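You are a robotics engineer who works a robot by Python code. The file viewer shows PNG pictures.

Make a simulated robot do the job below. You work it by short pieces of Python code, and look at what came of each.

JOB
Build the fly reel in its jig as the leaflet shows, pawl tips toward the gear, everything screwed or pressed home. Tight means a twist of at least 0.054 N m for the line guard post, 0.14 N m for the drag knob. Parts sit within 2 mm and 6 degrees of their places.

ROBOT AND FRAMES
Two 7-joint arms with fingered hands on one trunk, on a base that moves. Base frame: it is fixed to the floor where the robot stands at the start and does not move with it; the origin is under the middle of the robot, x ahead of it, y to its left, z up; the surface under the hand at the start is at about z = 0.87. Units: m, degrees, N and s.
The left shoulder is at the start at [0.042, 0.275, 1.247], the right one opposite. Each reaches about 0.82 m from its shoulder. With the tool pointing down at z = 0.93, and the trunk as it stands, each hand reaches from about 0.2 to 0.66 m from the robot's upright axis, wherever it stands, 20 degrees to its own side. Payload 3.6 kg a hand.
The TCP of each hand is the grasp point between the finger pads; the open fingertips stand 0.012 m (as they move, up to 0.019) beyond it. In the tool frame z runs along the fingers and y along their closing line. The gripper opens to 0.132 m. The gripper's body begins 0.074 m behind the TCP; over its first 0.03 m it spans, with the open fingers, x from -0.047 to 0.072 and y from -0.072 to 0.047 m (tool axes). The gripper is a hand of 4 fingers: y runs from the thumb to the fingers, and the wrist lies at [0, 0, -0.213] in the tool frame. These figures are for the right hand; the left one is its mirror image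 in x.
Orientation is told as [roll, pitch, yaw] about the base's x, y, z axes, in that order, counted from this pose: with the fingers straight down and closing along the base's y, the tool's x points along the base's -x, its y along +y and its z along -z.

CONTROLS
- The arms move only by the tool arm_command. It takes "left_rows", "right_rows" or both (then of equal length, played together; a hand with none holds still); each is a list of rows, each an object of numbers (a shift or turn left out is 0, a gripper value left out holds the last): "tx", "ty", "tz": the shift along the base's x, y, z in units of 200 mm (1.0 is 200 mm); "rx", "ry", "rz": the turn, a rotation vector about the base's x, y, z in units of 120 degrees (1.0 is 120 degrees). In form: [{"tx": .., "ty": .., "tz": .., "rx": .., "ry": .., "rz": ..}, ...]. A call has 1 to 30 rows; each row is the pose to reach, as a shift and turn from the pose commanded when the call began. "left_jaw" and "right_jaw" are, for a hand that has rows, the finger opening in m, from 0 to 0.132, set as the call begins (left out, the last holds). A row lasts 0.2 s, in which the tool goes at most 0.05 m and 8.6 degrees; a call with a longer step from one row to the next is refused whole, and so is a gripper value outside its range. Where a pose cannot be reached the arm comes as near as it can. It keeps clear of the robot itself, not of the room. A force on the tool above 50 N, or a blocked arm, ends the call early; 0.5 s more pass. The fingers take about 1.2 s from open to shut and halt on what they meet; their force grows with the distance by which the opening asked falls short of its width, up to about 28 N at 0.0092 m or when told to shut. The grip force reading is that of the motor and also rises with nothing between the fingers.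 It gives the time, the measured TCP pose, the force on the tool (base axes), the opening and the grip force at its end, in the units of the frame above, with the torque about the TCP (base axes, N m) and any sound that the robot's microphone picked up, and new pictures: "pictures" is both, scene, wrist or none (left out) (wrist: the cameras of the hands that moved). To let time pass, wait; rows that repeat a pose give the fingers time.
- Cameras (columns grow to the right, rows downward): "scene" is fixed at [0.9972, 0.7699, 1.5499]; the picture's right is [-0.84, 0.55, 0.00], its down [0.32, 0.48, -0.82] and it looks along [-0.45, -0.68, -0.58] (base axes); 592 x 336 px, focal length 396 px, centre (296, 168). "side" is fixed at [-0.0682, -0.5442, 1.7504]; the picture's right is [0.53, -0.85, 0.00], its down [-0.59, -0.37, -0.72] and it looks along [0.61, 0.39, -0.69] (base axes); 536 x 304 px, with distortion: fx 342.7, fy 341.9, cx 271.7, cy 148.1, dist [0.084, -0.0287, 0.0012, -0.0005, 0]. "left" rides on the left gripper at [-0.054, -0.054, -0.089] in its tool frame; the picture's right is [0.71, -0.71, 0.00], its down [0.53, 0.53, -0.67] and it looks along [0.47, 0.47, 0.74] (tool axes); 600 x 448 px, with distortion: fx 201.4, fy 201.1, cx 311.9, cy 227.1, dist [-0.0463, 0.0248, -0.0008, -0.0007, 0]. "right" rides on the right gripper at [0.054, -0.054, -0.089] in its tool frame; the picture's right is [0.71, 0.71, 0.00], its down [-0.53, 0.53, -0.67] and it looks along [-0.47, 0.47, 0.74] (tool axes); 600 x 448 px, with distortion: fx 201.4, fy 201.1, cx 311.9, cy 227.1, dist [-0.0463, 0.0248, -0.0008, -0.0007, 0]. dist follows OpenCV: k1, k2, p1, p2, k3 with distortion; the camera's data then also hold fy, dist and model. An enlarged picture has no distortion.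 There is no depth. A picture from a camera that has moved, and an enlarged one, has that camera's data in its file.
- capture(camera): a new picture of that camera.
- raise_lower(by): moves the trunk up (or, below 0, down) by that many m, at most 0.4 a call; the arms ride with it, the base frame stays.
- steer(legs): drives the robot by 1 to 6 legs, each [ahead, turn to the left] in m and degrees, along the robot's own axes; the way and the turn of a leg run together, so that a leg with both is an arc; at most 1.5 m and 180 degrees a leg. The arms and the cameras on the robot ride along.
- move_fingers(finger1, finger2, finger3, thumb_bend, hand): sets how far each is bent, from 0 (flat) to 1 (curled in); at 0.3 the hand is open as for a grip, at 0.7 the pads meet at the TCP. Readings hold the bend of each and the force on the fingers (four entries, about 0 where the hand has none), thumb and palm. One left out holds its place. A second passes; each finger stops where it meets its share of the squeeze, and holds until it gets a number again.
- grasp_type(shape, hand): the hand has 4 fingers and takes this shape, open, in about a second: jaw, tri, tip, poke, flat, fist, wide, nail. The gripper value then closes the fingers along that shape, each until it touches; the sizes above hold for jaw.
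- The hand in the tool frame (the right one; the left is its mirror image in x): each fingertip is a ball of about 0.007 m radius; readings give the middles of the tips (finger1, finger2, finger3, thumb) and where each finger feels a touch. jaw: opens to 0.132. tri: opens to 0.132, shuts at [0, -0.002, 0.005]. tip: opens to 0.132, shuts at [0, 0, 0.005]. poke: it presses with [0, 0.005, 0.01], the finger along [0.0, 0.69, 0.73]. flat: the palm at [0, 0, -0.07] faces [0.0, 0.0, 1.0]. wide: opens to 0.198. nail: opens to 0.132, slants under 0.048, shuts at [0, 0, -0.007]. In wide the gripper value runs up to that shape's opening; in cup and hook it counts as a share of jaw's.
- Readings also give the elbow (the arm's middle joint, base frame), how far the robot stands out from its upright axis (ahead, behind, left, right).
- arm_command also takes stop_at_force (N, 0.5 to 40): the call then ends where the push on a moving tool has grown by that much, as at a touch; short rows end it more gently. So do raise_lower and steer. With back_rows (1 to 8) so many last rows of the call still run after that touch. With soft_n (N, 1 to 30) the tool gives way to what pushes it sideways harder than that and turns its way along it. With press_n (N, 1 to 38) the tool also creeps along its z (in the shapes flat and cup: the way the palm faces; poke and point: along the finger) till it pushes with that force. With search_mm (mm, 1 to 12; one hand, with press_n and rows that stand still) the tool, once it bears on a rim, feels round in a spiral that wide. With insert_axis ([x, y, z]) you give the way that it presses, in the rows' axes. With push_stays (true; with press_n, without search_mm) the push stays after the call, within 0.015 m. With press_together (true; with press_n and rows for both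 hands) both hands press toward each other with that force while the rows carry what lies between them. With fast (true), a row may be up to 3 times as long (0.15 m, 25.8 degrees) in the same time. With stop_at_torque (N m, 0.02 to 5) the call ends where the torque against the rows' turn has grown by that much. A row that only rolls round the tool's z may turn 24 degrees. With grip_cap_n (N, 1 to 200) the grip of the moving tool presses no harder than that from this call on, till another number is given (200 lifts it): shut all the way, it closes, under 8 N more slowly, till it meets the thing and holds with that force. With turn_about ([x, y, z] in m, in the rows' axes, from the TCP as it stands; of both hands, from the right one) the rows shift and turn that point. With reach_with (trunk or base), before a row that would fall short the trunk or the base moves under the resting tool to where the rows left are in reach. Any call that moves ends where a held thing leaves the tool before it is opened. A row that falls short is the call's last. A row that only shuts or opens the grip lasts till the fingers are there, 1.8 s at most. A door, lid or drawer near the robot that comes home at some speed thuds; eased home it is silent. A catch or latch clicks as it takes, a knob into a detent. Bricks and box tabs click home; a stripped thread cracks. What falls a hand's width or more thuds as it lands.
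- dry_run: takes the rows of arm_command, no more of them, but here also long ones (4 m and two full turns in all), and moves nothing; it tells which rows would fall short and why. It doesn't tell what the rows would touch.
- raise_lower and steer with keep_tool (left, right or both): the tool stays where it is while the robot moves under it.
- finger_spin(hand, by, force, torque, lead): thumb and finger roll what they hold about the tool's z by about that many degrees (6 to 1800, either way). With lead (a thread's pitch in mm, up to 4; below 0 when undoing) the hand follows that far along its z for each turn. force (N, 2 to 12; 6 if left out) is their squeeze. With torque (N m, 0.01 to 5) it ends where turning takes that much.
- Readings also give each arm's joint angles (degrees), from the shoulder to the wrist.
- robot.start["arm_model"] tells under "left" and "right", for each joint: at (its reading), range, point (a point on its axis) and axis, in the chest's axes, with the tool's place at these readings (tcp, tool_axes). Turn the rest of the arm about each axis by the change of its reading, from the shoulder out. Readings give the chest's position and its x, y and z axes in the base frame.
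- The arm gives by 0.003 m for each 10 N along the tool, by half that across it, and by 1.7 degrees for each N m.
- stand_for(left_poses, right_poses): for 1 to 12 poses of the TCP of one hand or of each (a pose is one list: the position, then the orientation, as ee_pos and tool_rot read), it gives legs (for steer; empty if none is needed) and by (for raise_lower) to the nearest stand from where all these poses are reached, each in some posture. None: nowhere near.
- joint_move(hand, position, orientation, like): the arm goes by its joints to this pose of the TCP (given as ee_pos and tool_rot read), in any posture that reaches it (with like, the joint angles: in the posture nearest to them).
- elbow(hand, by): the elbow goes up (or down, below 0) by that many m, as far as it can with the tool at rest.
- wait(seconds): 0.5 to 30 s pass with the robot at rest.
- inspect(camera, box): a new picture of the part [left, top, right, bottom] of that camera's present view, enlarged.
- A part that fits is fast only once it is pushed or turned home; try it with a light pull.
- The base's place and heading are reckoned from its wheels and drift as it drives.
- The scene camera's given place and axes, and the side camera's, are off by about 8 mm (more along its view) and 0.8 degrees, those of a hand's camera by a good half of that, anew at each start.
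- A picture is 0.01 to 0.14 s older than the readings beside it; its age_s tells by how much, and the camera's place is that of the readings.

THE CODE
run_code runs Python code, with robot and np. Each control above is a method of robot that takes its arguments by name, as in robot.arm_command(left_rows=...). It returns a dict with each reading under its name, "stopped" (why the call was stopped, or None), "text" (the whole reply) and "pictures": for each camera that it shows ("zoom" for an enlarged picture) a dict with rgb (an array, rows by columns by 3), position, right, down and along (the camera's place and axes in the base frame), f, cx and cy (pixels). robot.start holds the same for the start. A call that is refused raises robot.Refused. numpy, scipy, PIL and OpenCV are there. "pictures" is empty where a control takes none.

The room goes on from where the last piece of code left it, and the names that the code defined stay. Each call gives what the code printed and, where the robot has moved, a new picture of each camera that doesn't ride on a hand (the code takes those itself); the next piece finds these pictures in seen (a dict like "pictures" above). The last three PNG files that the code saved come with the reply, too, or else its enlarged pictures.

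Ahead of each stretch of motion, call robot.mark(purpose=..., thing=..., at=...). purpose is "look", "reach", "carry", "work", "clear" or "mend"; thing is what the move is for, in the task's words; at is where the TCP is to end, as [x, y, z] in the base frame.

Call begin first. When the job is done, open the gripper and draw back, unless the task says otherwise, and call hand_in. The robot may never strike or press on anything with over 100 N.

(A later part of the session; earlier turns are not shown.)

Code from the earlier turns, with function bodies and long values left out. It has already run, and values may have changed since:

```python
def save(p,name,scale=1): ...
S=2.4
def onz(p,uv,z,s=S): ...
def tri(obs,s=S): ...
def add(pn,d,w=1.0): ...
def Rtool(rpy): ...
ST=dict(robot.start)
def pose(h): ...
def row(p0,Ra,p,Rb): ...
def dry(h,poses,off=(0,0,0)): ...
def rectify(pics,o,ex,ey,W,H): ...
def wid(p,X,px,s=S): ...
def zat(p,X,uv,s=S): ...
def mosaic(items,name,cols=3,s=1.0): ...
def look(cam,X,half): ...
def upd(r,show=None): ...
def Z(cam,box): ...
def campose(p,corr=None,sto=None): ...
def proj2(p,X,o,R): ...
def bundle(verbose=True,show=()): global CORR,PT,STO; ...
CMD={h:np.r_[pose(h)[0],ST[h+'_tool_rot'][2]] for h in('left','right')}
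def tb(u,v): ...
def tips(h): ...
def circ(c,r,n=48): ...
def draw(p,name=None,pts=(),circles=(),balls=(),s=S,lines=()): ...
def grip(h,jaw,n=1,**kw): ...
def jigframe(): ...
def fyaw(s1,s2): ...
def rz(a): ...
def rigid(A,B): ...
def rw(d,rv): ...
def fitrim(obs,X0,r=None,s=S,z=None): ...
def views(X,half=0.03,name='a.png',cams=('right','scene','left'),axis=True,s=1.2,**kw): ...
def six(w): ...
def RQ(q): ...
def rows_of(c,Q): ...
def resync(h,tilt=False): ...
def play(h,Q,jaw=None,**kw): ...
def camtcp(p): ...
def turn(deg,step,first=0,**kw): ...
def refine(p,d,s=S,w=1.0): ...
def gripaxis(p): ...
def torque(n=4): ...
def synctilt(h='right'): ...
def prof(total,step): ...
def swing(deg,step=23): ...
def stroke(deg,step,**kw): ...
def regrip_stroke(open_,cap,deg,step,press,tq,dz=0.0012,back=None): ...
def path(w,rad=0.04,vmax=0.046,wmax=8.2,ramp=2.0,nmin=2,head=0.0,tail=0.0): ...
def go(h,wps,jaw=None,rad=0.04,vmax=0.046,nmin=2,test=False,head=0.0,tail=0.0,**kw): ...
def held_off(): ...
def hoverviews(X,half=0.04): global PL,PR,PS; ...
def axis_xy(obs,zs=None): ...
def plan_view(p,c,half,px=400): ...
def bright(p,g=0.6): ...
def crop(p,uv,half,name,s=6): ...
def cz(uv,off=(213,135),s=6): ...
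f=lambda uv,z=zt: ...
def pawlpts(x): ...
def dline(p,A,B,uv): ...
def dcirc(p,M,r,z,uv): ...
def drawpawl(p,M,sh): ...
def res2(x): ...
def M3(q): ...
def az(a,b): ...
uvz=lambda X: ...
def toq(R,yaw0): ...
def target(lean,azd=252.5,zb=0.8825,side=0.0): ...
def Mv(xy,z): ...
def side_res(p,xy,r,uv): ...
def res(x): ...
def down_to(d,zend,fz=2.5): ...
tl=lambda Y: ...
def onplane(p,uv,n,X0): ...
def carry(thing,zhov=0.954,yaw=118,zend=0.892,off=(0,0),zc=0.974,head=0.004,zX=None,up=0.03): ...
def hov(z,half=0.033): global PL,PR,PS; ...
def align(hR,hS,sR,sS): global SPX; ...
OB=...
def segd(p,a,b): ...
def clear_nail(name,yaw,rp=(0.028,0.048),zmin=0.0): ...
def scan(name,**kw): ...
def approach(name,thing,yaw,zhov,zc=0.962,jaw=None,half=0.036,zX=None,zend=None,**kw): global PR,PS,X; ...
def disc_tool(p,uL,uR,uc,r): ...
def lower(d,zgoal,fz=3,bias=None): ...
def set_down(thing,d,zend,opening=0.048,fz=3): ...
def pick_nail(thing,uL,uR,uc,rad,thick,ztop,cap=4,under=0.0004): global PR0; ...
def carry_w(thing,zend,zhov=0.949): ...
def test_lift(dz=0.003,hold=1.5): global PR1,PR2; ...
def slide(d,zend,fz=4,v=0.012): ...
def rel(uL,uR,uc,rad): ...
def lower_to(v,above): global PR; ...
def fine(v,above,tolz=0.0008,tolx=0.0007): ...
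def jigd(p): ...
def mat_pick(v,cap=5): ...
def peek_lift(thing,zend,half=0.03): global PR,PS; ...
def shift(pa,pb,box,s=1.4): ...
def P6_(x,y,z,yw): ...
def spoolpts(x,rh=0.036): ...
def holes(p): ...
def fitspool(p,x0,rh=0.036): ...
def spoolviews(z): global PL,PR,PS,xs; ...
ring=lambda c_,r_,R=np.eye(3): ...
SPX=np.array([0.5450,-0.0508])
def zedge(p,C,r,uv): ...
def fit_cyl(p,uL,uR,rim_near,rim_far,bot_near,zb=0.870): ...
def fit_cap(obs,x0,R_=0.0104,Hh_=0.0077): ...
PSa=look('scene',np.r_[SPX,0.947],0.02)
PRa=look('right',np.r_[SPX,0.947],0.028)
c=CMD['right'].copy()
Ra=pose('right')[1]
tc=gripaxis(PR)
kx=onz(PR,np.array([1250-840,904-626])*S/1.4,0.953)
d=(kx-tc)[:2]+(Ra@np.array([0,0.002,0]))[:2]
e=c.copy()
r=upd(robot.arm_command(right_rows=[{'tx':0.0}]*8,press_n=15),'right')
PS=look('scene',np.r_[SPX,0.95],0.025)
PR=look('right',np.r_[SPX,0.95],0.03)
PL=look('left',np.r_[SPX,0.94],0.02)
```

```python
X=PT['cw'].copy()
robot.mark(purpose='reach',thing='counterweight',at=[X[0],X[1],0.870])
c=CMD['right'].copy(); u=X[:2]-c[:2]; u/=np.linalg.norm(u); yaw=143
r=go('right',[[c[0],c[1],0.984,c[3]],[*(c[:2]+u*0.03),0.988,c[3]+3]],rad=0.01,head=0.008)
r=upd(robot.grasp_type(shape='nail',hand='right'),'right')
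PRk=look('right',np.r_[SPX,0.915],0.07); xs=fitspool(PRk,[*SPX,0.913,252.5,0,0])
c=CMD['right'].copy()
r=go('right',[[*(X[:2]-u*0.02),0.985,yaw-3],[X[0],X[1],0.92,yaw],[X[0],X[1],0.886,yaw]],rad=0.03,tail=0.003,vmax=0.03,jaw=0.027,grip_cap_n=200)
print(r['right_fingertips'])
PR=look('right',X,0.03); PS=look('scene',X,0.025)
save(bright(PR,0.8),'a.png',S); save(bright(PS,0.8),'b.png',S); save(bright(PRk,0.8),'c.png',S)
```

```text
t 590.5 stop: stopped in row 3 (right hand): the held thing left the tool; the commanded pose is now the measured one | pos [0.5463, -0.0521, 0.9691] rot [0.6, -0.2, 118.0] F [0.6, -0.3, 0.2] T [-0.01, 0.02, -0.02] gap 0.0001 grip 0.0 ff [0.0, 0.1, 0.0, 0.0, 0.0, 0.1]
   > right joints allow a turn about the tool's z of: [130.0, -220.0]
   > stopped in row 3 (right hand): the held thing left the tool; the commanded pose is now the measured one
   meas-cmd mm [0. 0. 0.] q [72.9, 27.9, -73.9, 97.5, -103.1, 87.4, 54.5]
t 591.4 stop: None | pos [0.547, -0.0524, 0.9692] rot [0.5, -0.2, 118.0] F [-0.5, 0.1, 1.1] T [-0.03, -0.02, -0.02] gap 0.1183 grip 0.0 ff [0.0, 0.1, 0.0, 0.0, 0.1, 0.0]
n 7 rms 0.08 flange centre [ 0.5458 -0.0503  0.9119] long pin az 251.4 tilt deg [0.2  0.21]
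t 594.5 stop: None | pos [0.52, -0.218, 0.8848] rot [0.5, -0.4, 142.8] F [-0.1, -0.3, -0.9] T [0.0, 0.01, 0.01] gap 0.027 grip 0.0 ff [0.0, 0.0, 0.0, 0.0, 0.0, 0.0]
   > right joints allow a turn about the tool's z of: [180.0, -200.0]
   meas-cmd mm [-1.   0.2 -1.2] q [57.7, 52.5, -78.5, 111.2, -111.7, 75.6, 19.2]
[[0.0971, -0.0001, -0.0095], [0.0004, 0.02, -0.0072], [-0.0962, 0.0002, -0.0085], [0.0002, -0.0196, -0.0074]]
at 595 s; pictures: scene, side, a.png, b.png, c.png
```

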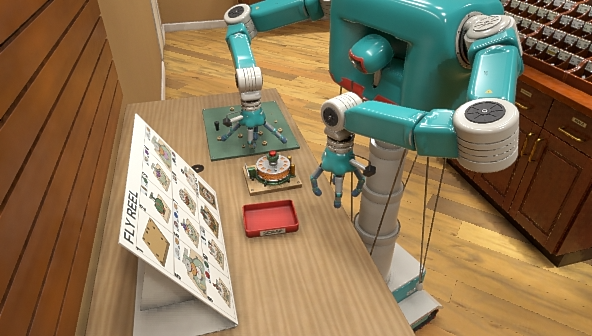

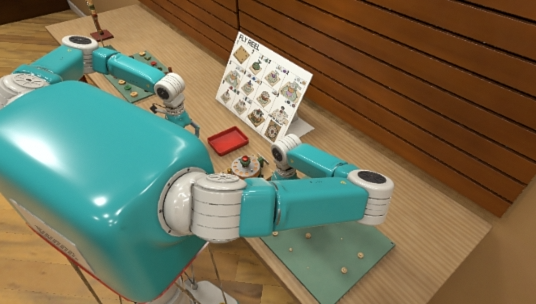

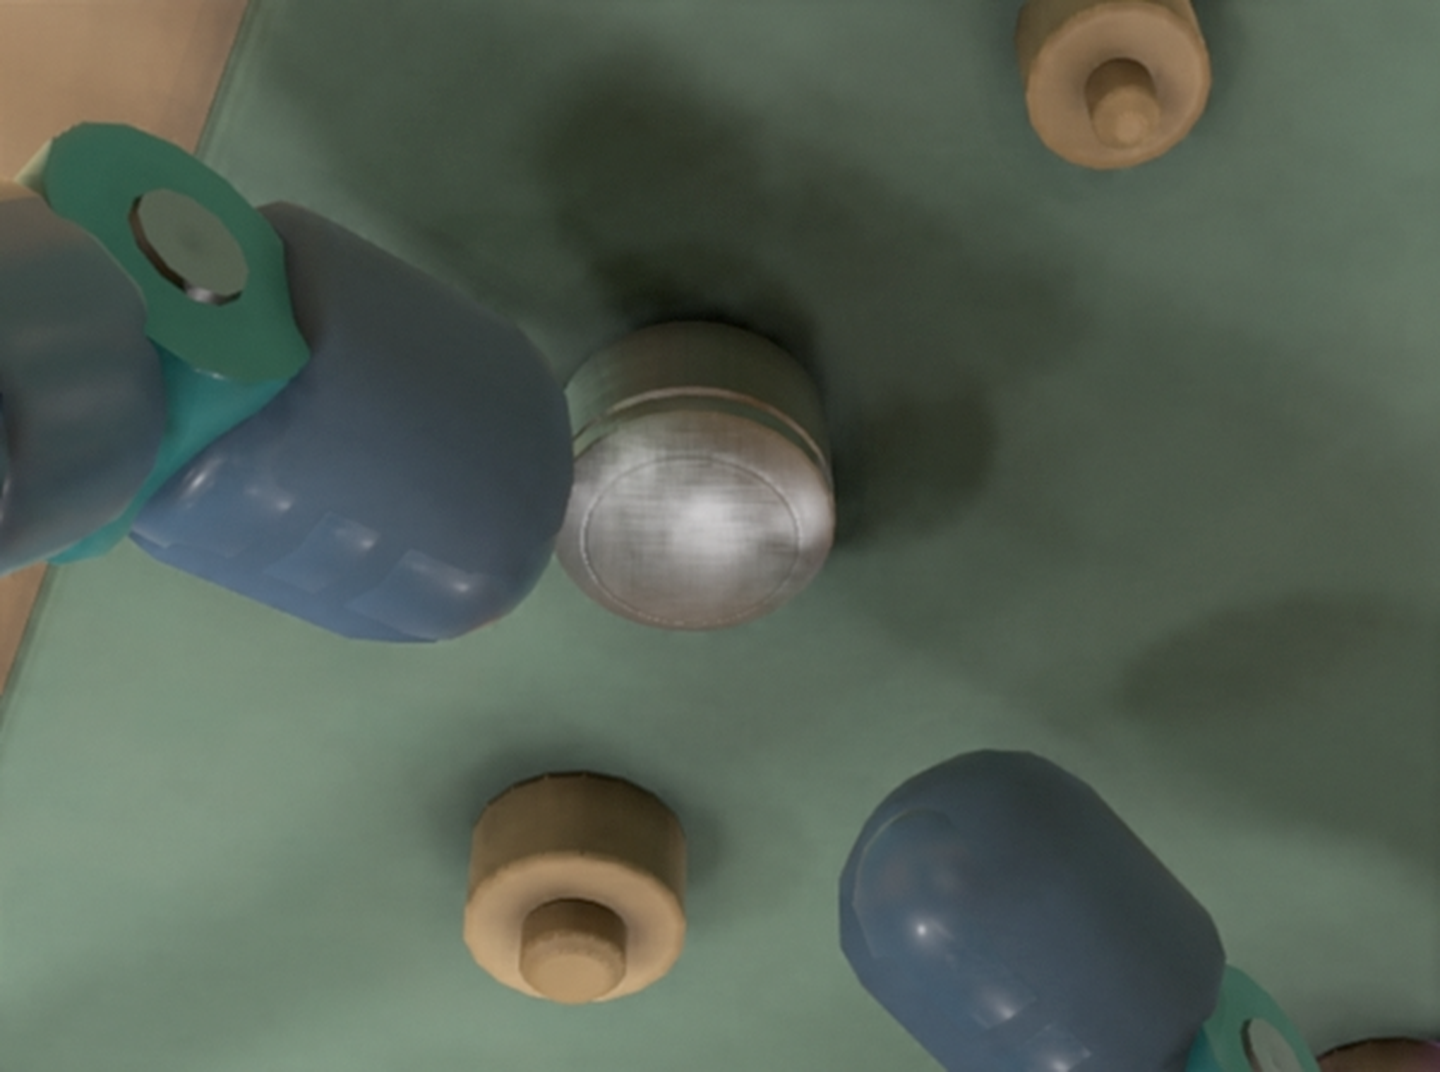

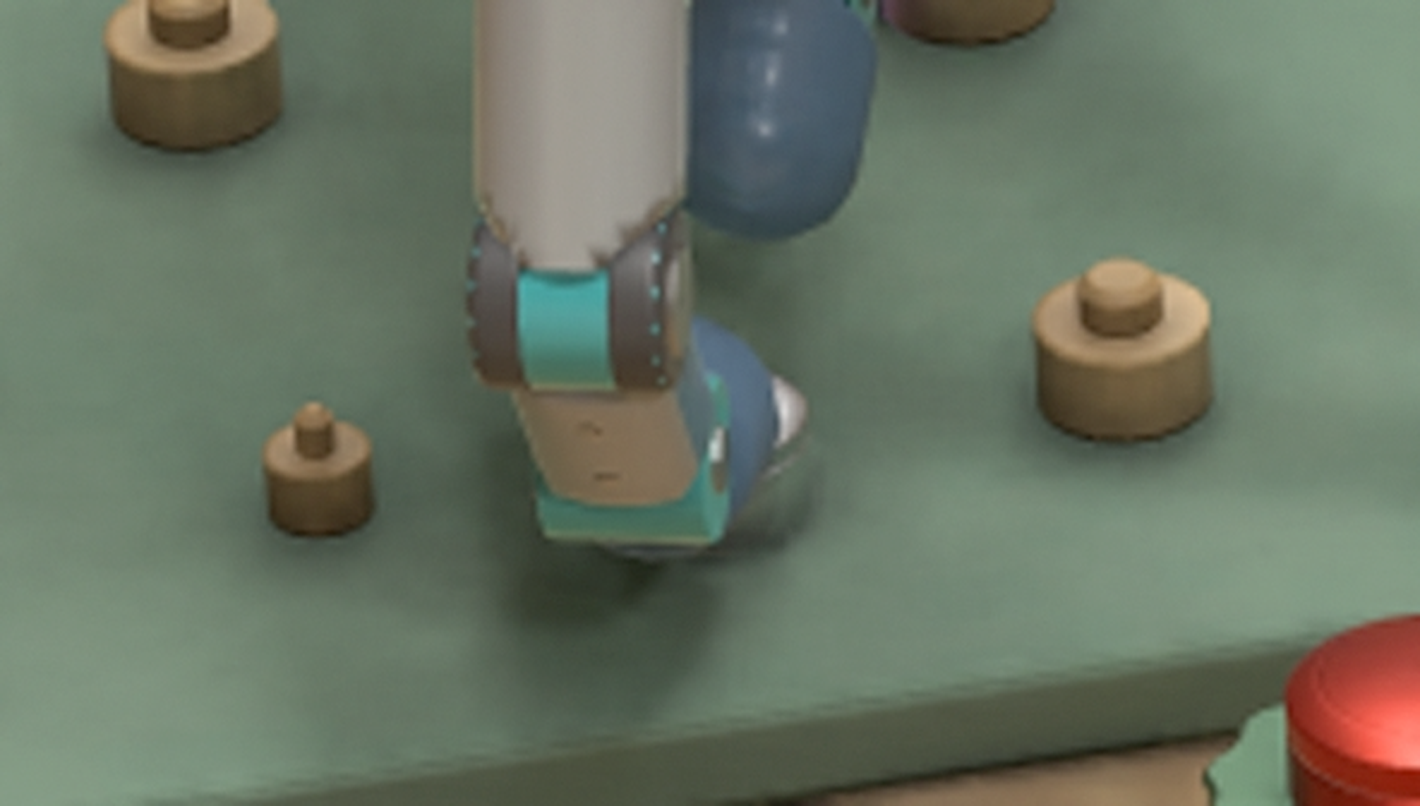

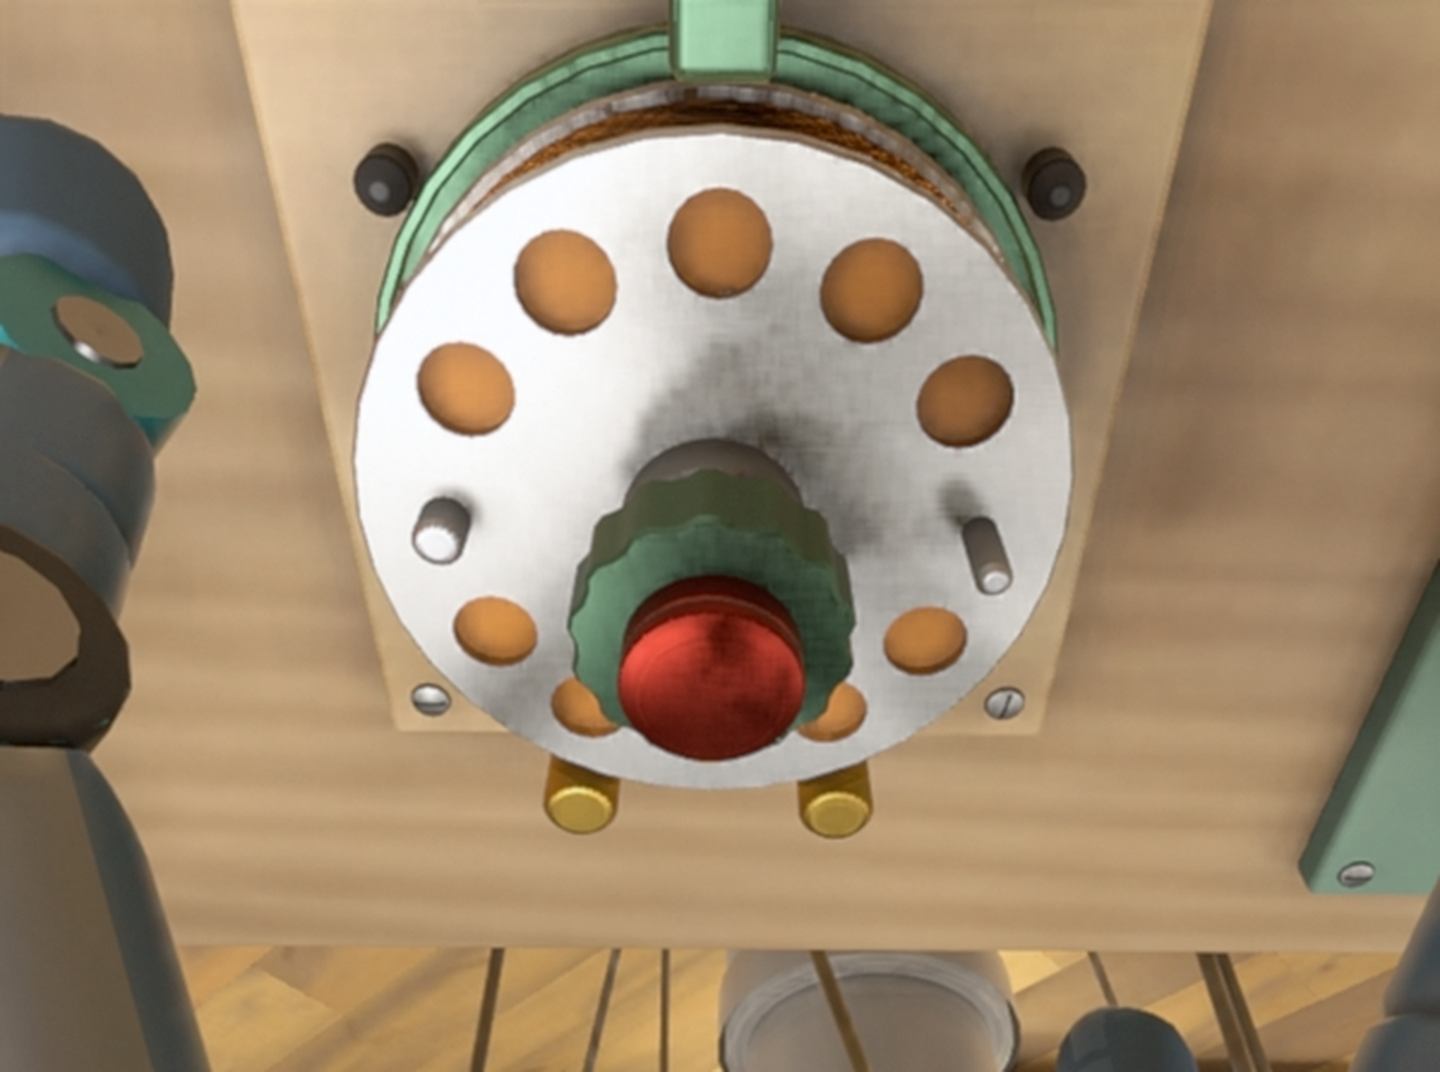

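```python
tc=gripaxis(PR); Ra=pose('right')[1]
cy=fit_cyl(PR,551,835,409,631,322)
v=cy[:3]-tc; print(tc,(v@Ra*1000).round(2))
c=CMD['right'].copy(); e=c.copy(); e[:2]+=v[:2]+(Ra@[-0.0003,0,0])[:2]; e[2]=c[2]-(tc[2]-0.8712)
r=play('right',np.array([np.r_[e[:2],c[2]+(e[2]-c[2])*a,c[3:]] for a in (0.25,0.55,0.8,0.95,1)]),stop_at_force=3)
PR=look('right',X,0.03); tc=gripaxis(PR); Ra=pose('right')[1]
draw(bright(PR,0.8),'a.png',circles=[(np.r_[tc[:2],cy[2]],cy[3])])
```

```text
cyl [ 0.5212 -0.2167  0.8784  0.0081] [-0.5  0.5  0.6 -0.7  0. ]
[ 0.52   -0.2186  0.8858] [-0.22 -2.35  7.38]
t 595.8 stop: None | pos [0.5216, -0.2172, 0.8719] rot [0.5, -0.4, 142.8] F [0.6, 0.1, 0.0] T [0.02, 0.02, 0.02] gap 0.027 grip 0.1 ff [0.1, 0.0, 0.0, 0.1, 0.1, 0.0]
   > right joints allow a turn about the tool's z of: [190.0, -200.0]
   meas-cmd mm [-0.4 -1.2  0.5] q [56.7, 51.2, -79.2, 109.2, -113.1, 74.6, 18.8]
at 596 s; pictures: scene, side, a.png
```

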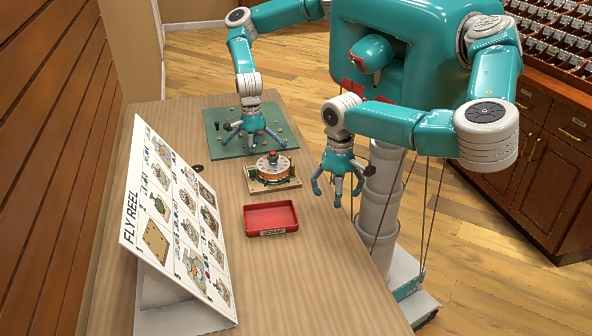

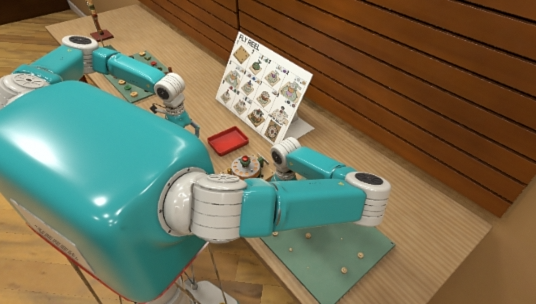

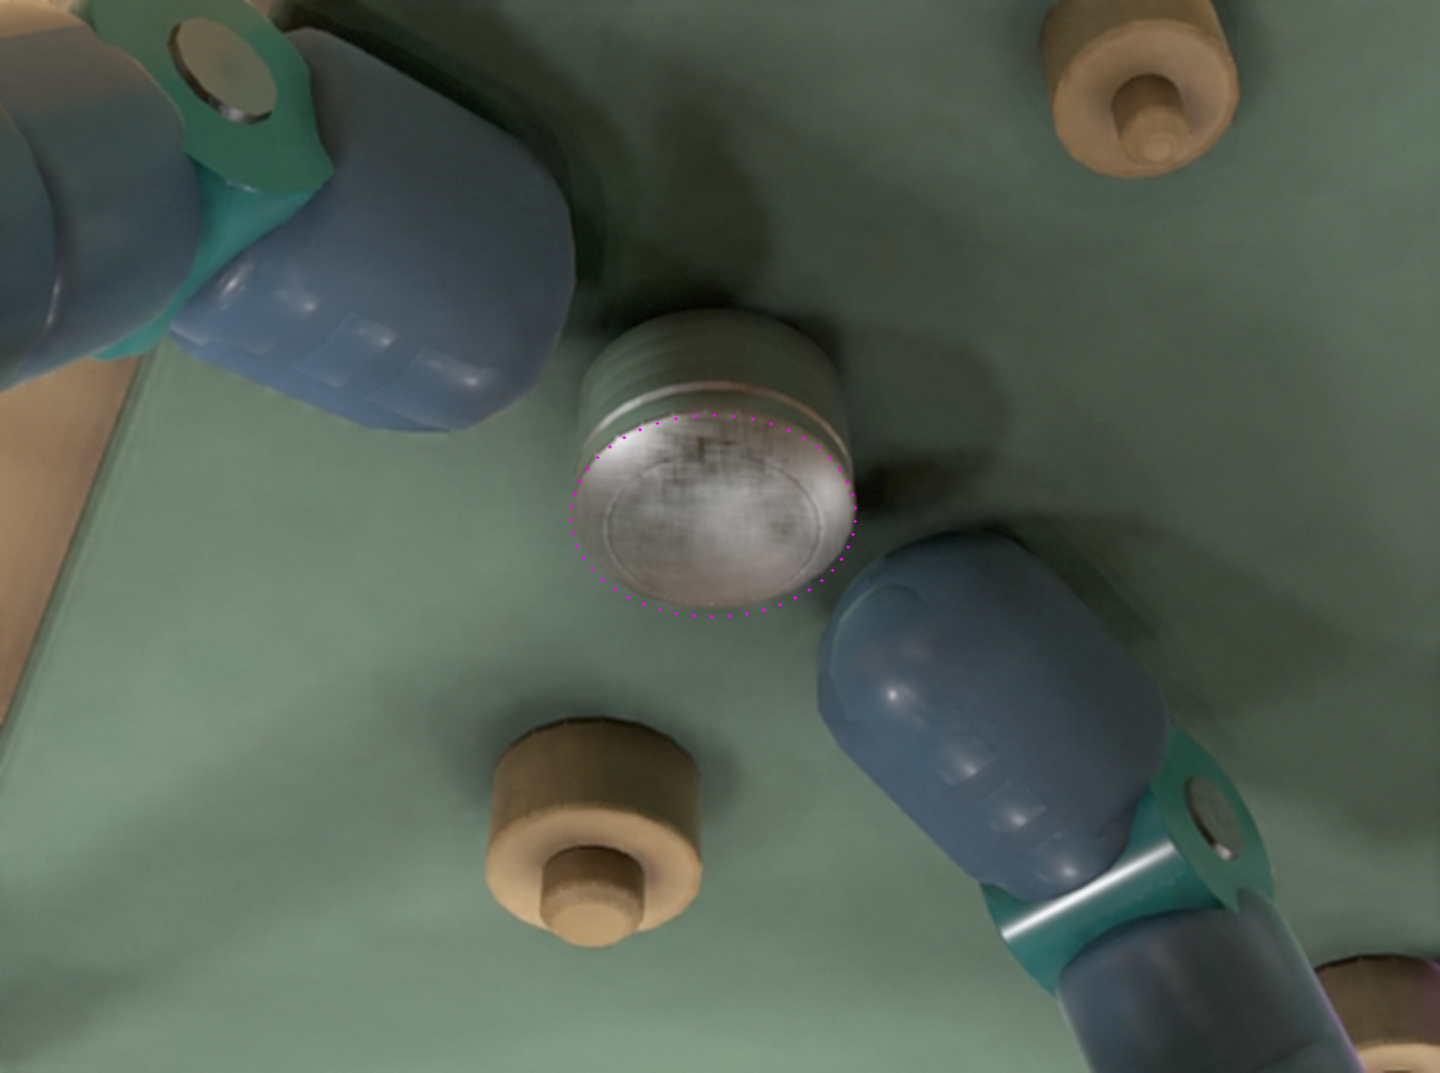

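```python
c=CMD['right'].copy(); c[2]-=0.0022; c[:2]+=(Ra@[0.0002,-0.0002,0])[:2]
r=play('right',np.array([c]*5),jaw=0.0,grip_cap_n=5)
if ST['right_finger_force']<3.5: r=grip('right',0.0,grip_cap_n=5)
print(ST['right_fingertips']); P6=look('right',X,0.025)
ff=ST['right_finger forces']
if ff[1]>2 and ff[4]>2:
    robot.mark(purpose='carry',thing='counterweight',at=[0.5573,-0.0162,0.915])
    c=CMD['right'].copy()
    r=play('right',np.array([c+[0,0,dz,0,0,0] for dz in (0.003,0.009,0.017,0.022)])); print(r['right_fingertips'])
Xh=pose('right')[0]+[0,0,0.006]
P7=look('right',Xh,0.025); P8=look('scene',Xh,0.016)
tc=gripaxis(P7); tp=[tc+Ra@np.array(a) for a in ST['right_fingertips']]
mosaic([draw(bright(P6,0.7),s=1.4),draw(bright(P7,0.7),s=1.4,lines=[(tp[1],tp[3])],circles=[(tc+[0,0,0.0087],0.0081)]),draw(bright(P8,0.7),s=1.4)],'b.png',2)
```

```text
t 597.3 stop: None | pos [0.5206, -0.2168, 0.868] rot [0.4, -0.3, 142.8] F [0.3, -0.4, 2.7] T [0.0, 0.01, -0.03] gap 0.0136 grip 5.0 ff [1.9, 3.3, 1.7, 0.0, 3.3, 0.0]
   > left_mean force: [-0.03, -0.04, -0.2]
   > right_mean force: [0.24, 0.07, 2.75]
   > right_touch: [[0.0934, -0.0004, -0.001], [0.0001, 0.0076, -0.0075], [-0.0931, 0.0, 0.0], [0.0, -0.0087, -0.008]]
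   > right joints allow a turn about the tool's z of: [190.0, -200.0]
   meas-cmd mm [-1.7 -0.9 -1.2] q [56.6, 50.9, -79.3, 108.9, -113.3, 74.5, 18.7]
[[0.0932, -0.0011, -0.0057], [0.0002, 0.0114, -0.0076], [-0.0918, -0.0001, -0.0056], [0.0002, -0.0129, -0.0075]]
t 598.6 stop: None | pos [0.522, -0.2163, 0.8908] rot [0.6, -0.4, 142.8] F [-0.7, -0.2, -0.6] T [-0.03, 0.02, 0.02] gap 0.0133 grip 4.3 ff [0.0, 3.3, 0.0, 0.1, 3.4, 0.0]
   > right_touch: [-, [0.0005, 0.008, -0.0077], -, [0.0003, -0.0082, -0.008]]
   > right joints allow a turn about the tool's z of: [180.0, -200.0]
   meas-cmd mm [-0.3 -0.4 -0.4] q [58.2, 52.4, -78.0, 111.4, -111.1, 76.4, 19.4]
[[0.0824, -0.0006, 0.0006], [-0.0003, 0.0127, -0.0069], [-0.0816, 0.0, 0.0011], [-0.0001, -0.014, -0.0068]]
at 599 s; pictures: scene, side, b.png
```

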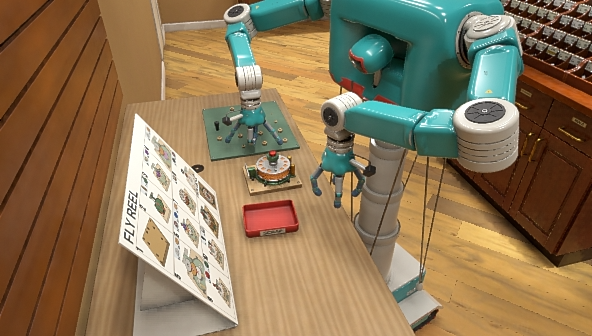

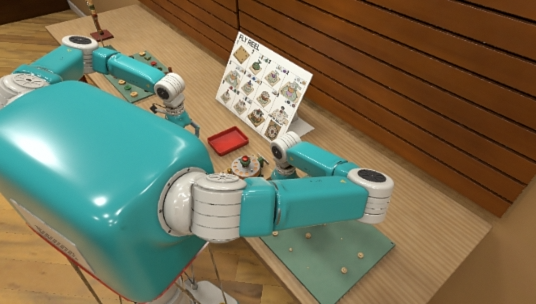

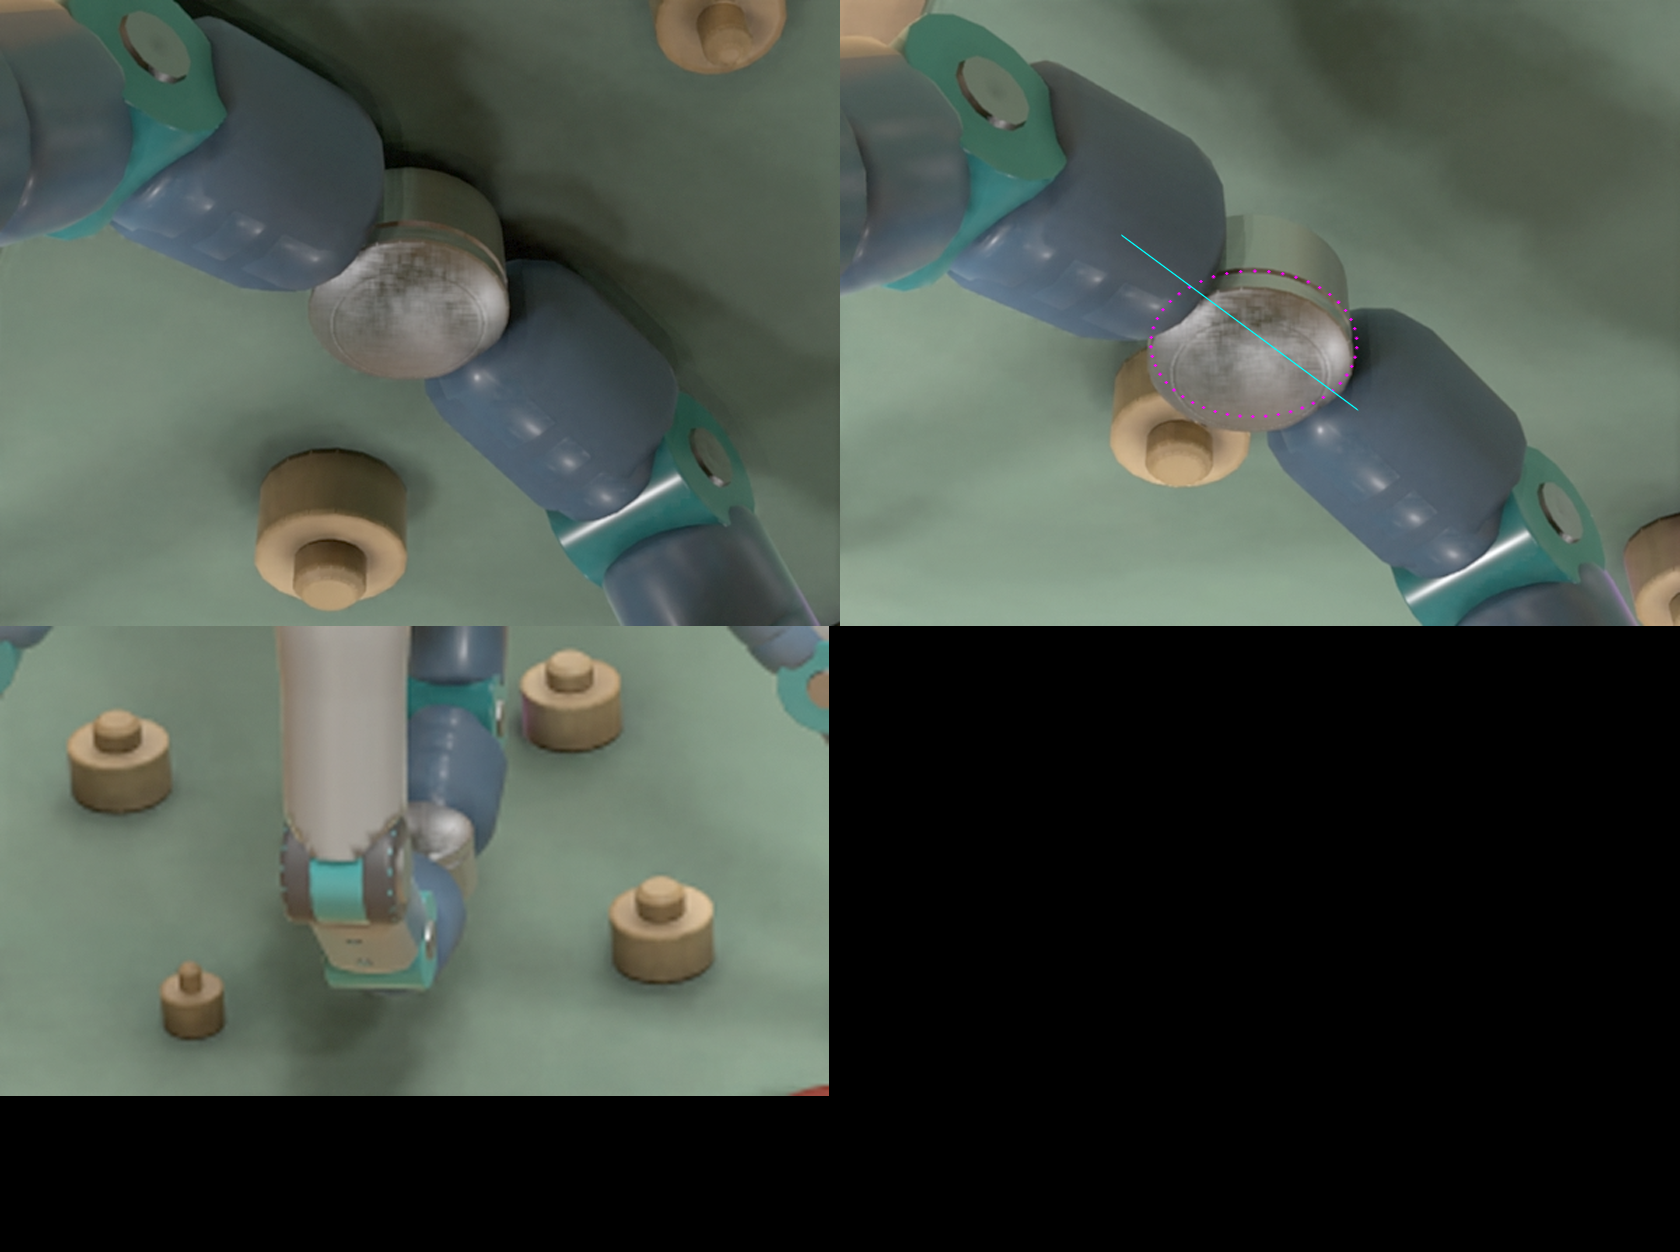

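```python
Rs=spoolpts(xs)[1]; PSH=xs[:3]+Rs@[-0.036,0,0.0065]; PLG=xs[:3]+Rs@[0.036,0,0.0125]; print(PSH,PLG)
OB.pop('cw',None)
c=CMD['right'].copy(); T=PSH[:2].copy(); u=T-c[:2]; u/=np.linalg.norm(u); rad_=(T-xs[:2])/0.036
r=go('right',[[c[0],c[1],0.935,c[3]],[*(c[:2]+u*0.05),0.972,c[3]-10],[*(T+rad_*0.003),0.974,104],[*(T+rad_*0.002),0.94,107],[*T,0.9245,111]],rad=0.014,head=0.006,tail=0.003)
print(r['right_fingertips'])
def pinviews(P_,z,half=0.024):
    global PR,PS,PL
    X_=np.r_[P_[:2],z]
    PR=look('right',X_,half*1.2); PS=look('scene',X_,half); PL=look('left',X_,half)
    save(bright(PR,0.8),'a.png',S); save(bright(PS,0.8),'b.png',S); save(bright(PL,0.8),'c.png',S)
if not r['stopped']: pinviews(PSH,0.924)
```

```text
[ 0.5573 -0.0162  0.9185] [ 0.5343 -0.0845  0.9243]
t 601.7 stop: None | pos [0.5564, -0.0156, 0.9228] rot [0.3, -0.1, 110.8] F [-0.2, 0.1, -0.4] T [-0.01, -0.01, -0.01] gap 0.0133 grip 5.6 ff [0.0, 3.4, 0.1, 0.0, 3.4, 0.0]
   > right_touch: [-, [0.0003, 0.0085, -0.0083], -, [0.0001, -0.0086, -0.0077]]
   > right joints allow a turn about the tool's z of: [140.0, -230.0]
   meas-cmd mm [-0.9  0.6 -1.7] q [71.0, 19.3, -76.4, 86.1, -107.1, 83.9, 59.0]
[[0.0792, 0.0002, 0.0025], [-0.0003, 0.0127, -0.0069], [-0.079, -0.0004, 0.0023], [-0.0008, -0.0127, -0.0076]]
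at 602 s; pictures: scene, side, a.png, b.png, c.png
```

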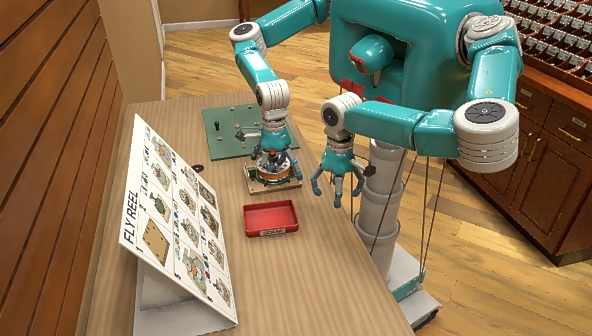

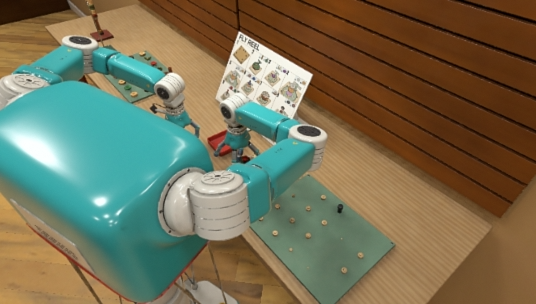

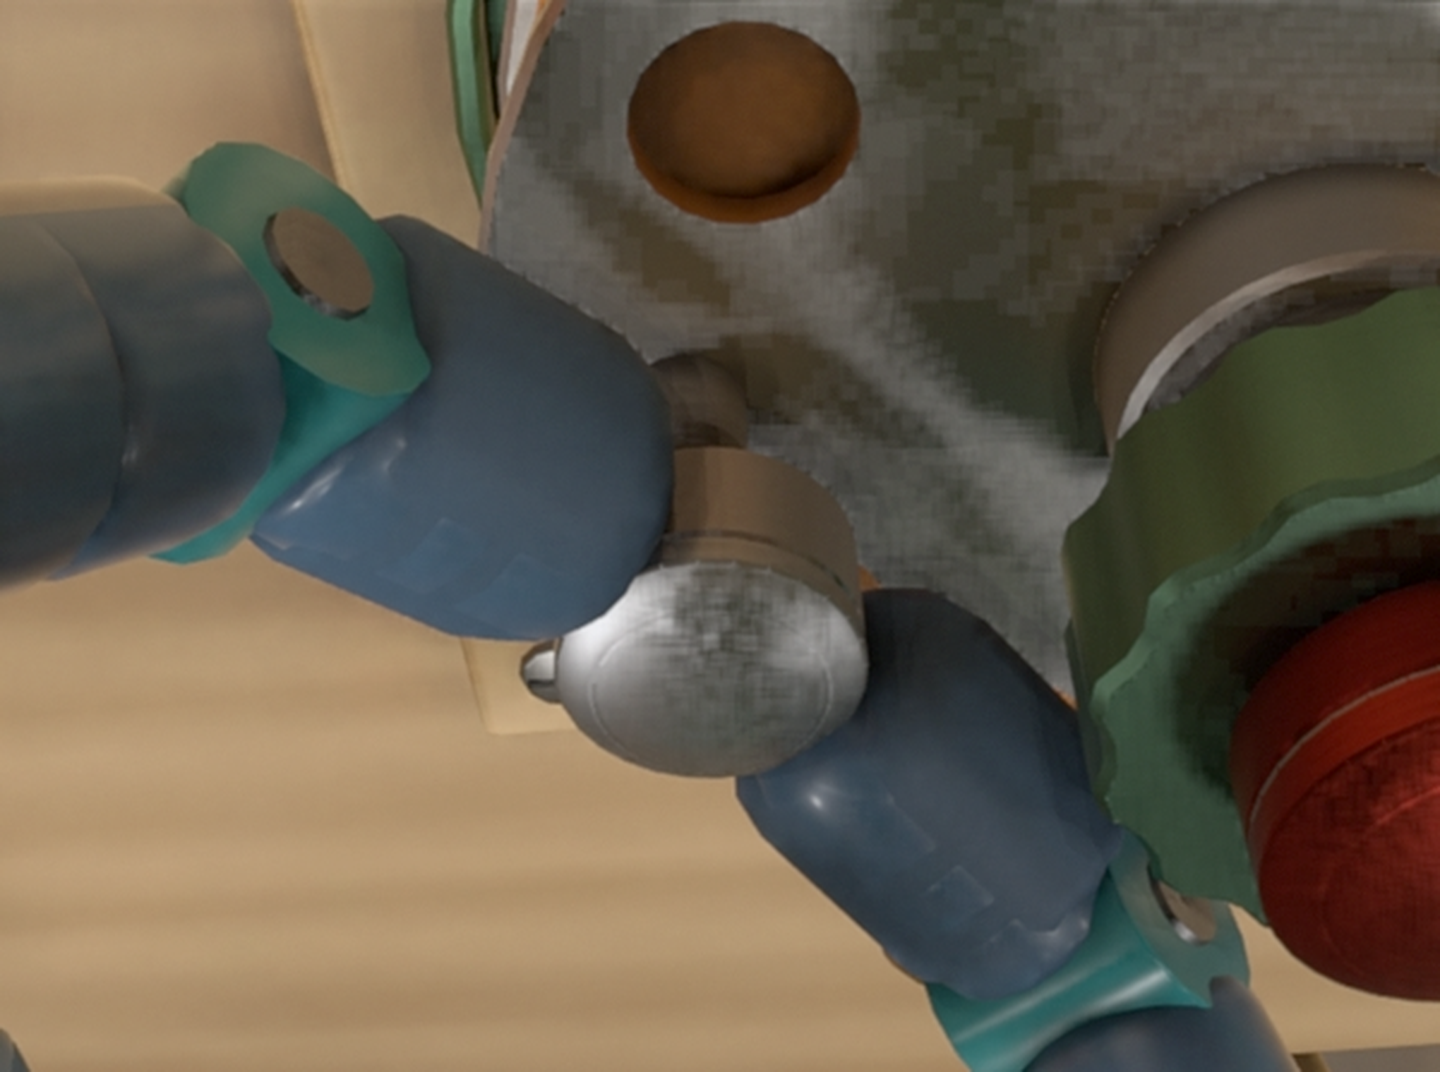

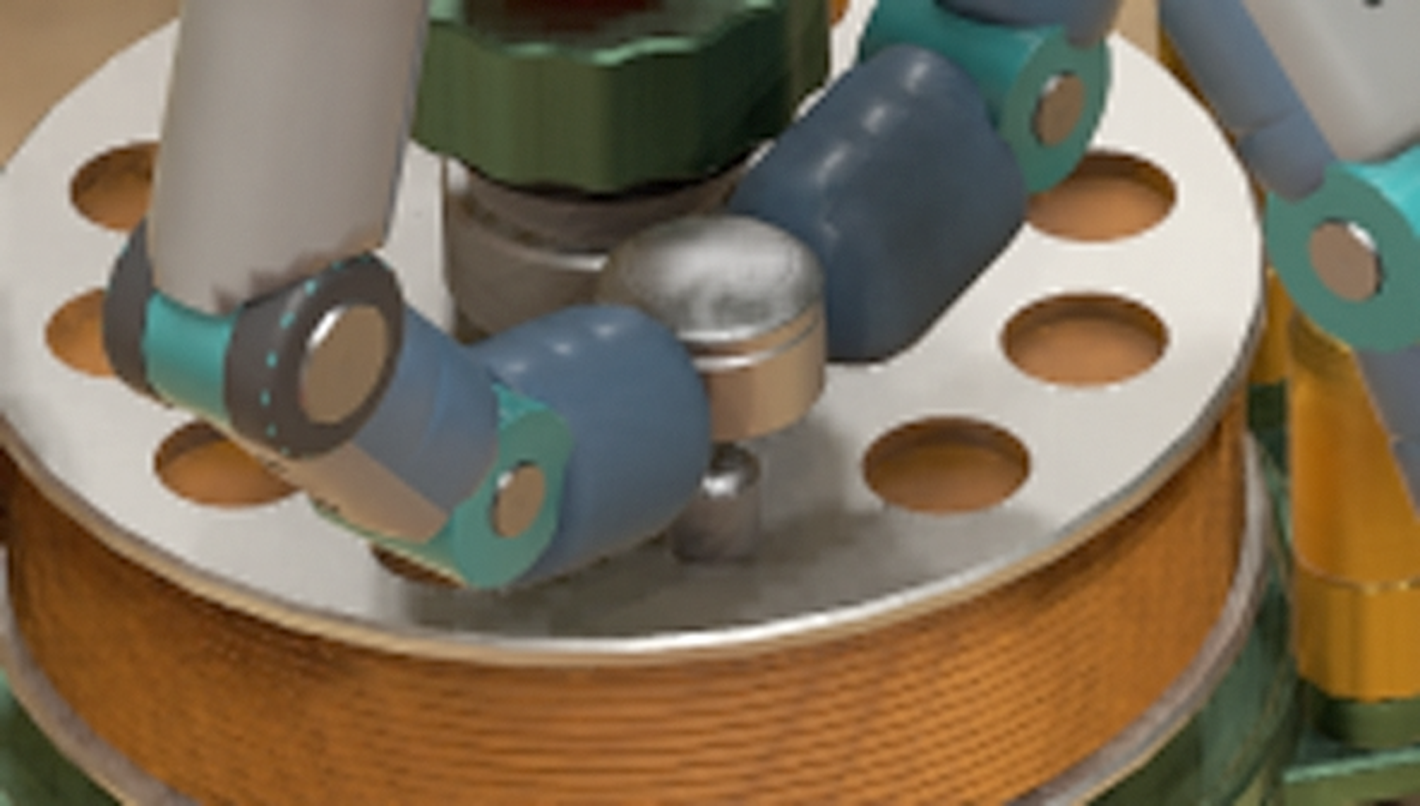

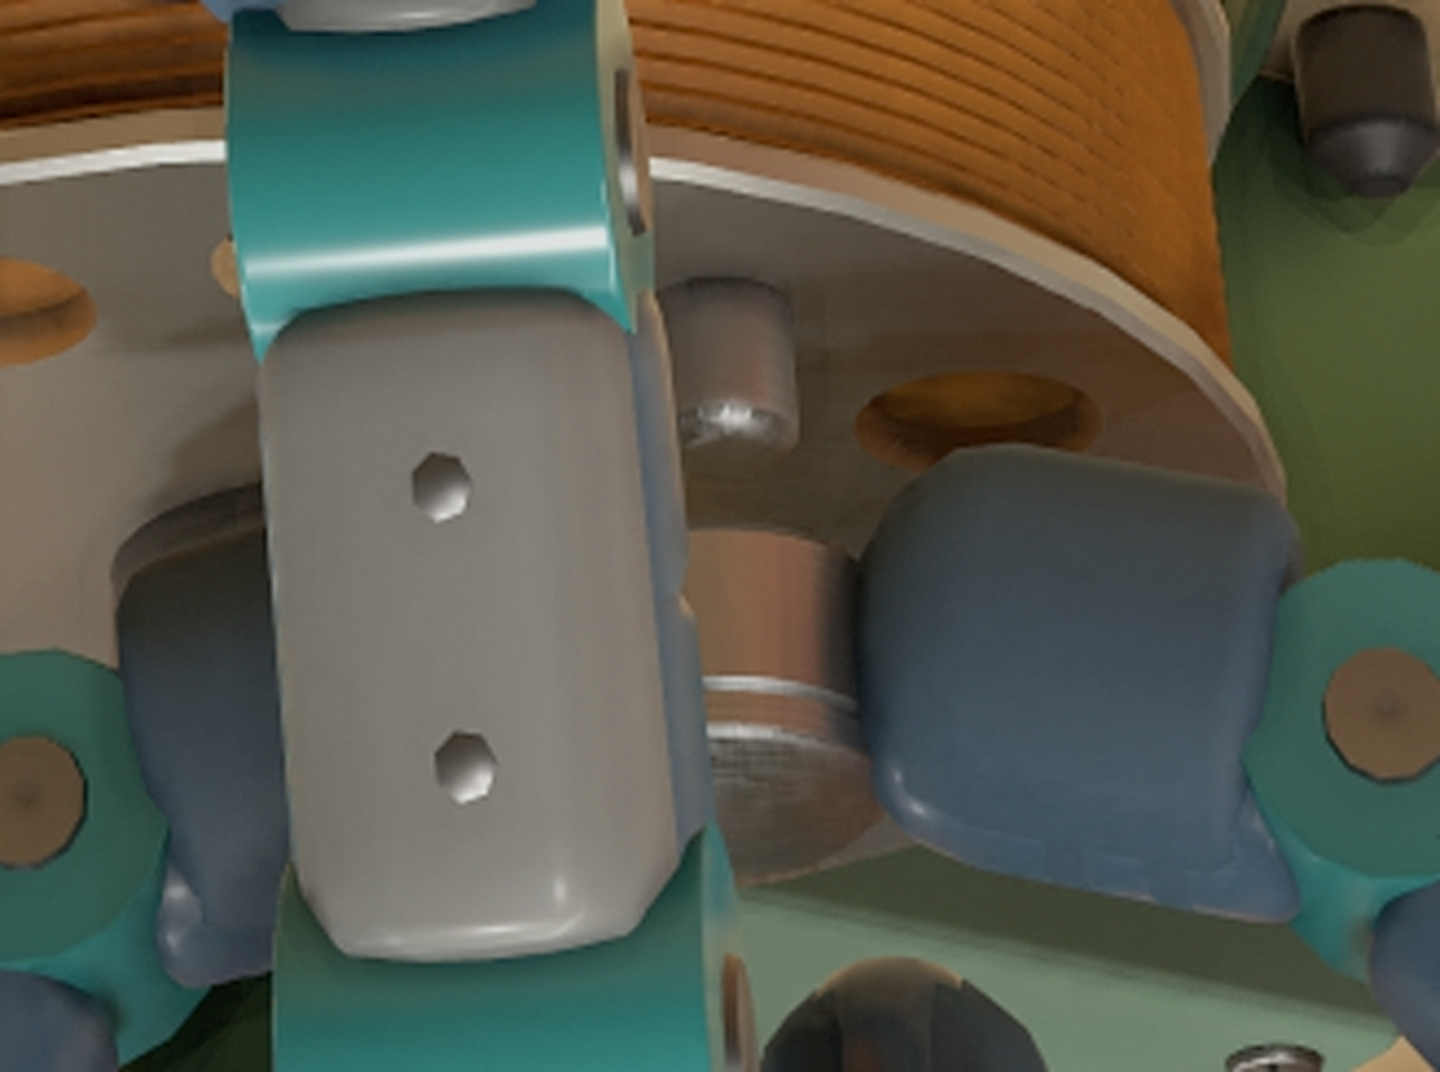

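```python
d=align((709,560),(712,375),(692,410),(716.5,510))
if np.linalg.norm(d)<0.004:
    c=CMD['right'].copy(); c[:2]+=d
    r=play('right',np.array([c-[0,0,dz,0,0,0] for dz in (0.0005,0.002,0.004,0.006,0.0075,0.009)]),stop_at_force=3)
    pinviews(PSH,0.921)
```

```text
hole [ 0.5574 -0.0157] z 0.9259 0.9268 spindle [ 0.5579 -0.0149] d mm [0.46 0.79] tcp [ 0.5569 -0.0158  0.9234]
t 603.4 stop: None | pos [0.5556, -0.0169, 0.9145] rot [0.3, -0.1, 110.7] F [0.4, 0.4, 0.5] T [0.03, 0.01, 0.0] gap 0.0125 grip 5.6 ff [0.0, 2.1, 0.1, 0.1, 2.0, 0.0]
   > right_touch: [-, [0.0001, 0.0074, -0.0094], -, [-0.0001, -0.0084, -0.0093]]
   > right joints allow a turn about the tool's z of: [140.0, -230.0]
   meas-cmd mm [-2.2 -1.5 -1. ] q [70.4, 18.8, -77.0, 85.1, -107.7, 83.2, 58.6]
at 603 s; pictures: scene, side, a.png, b.png, c.png
```

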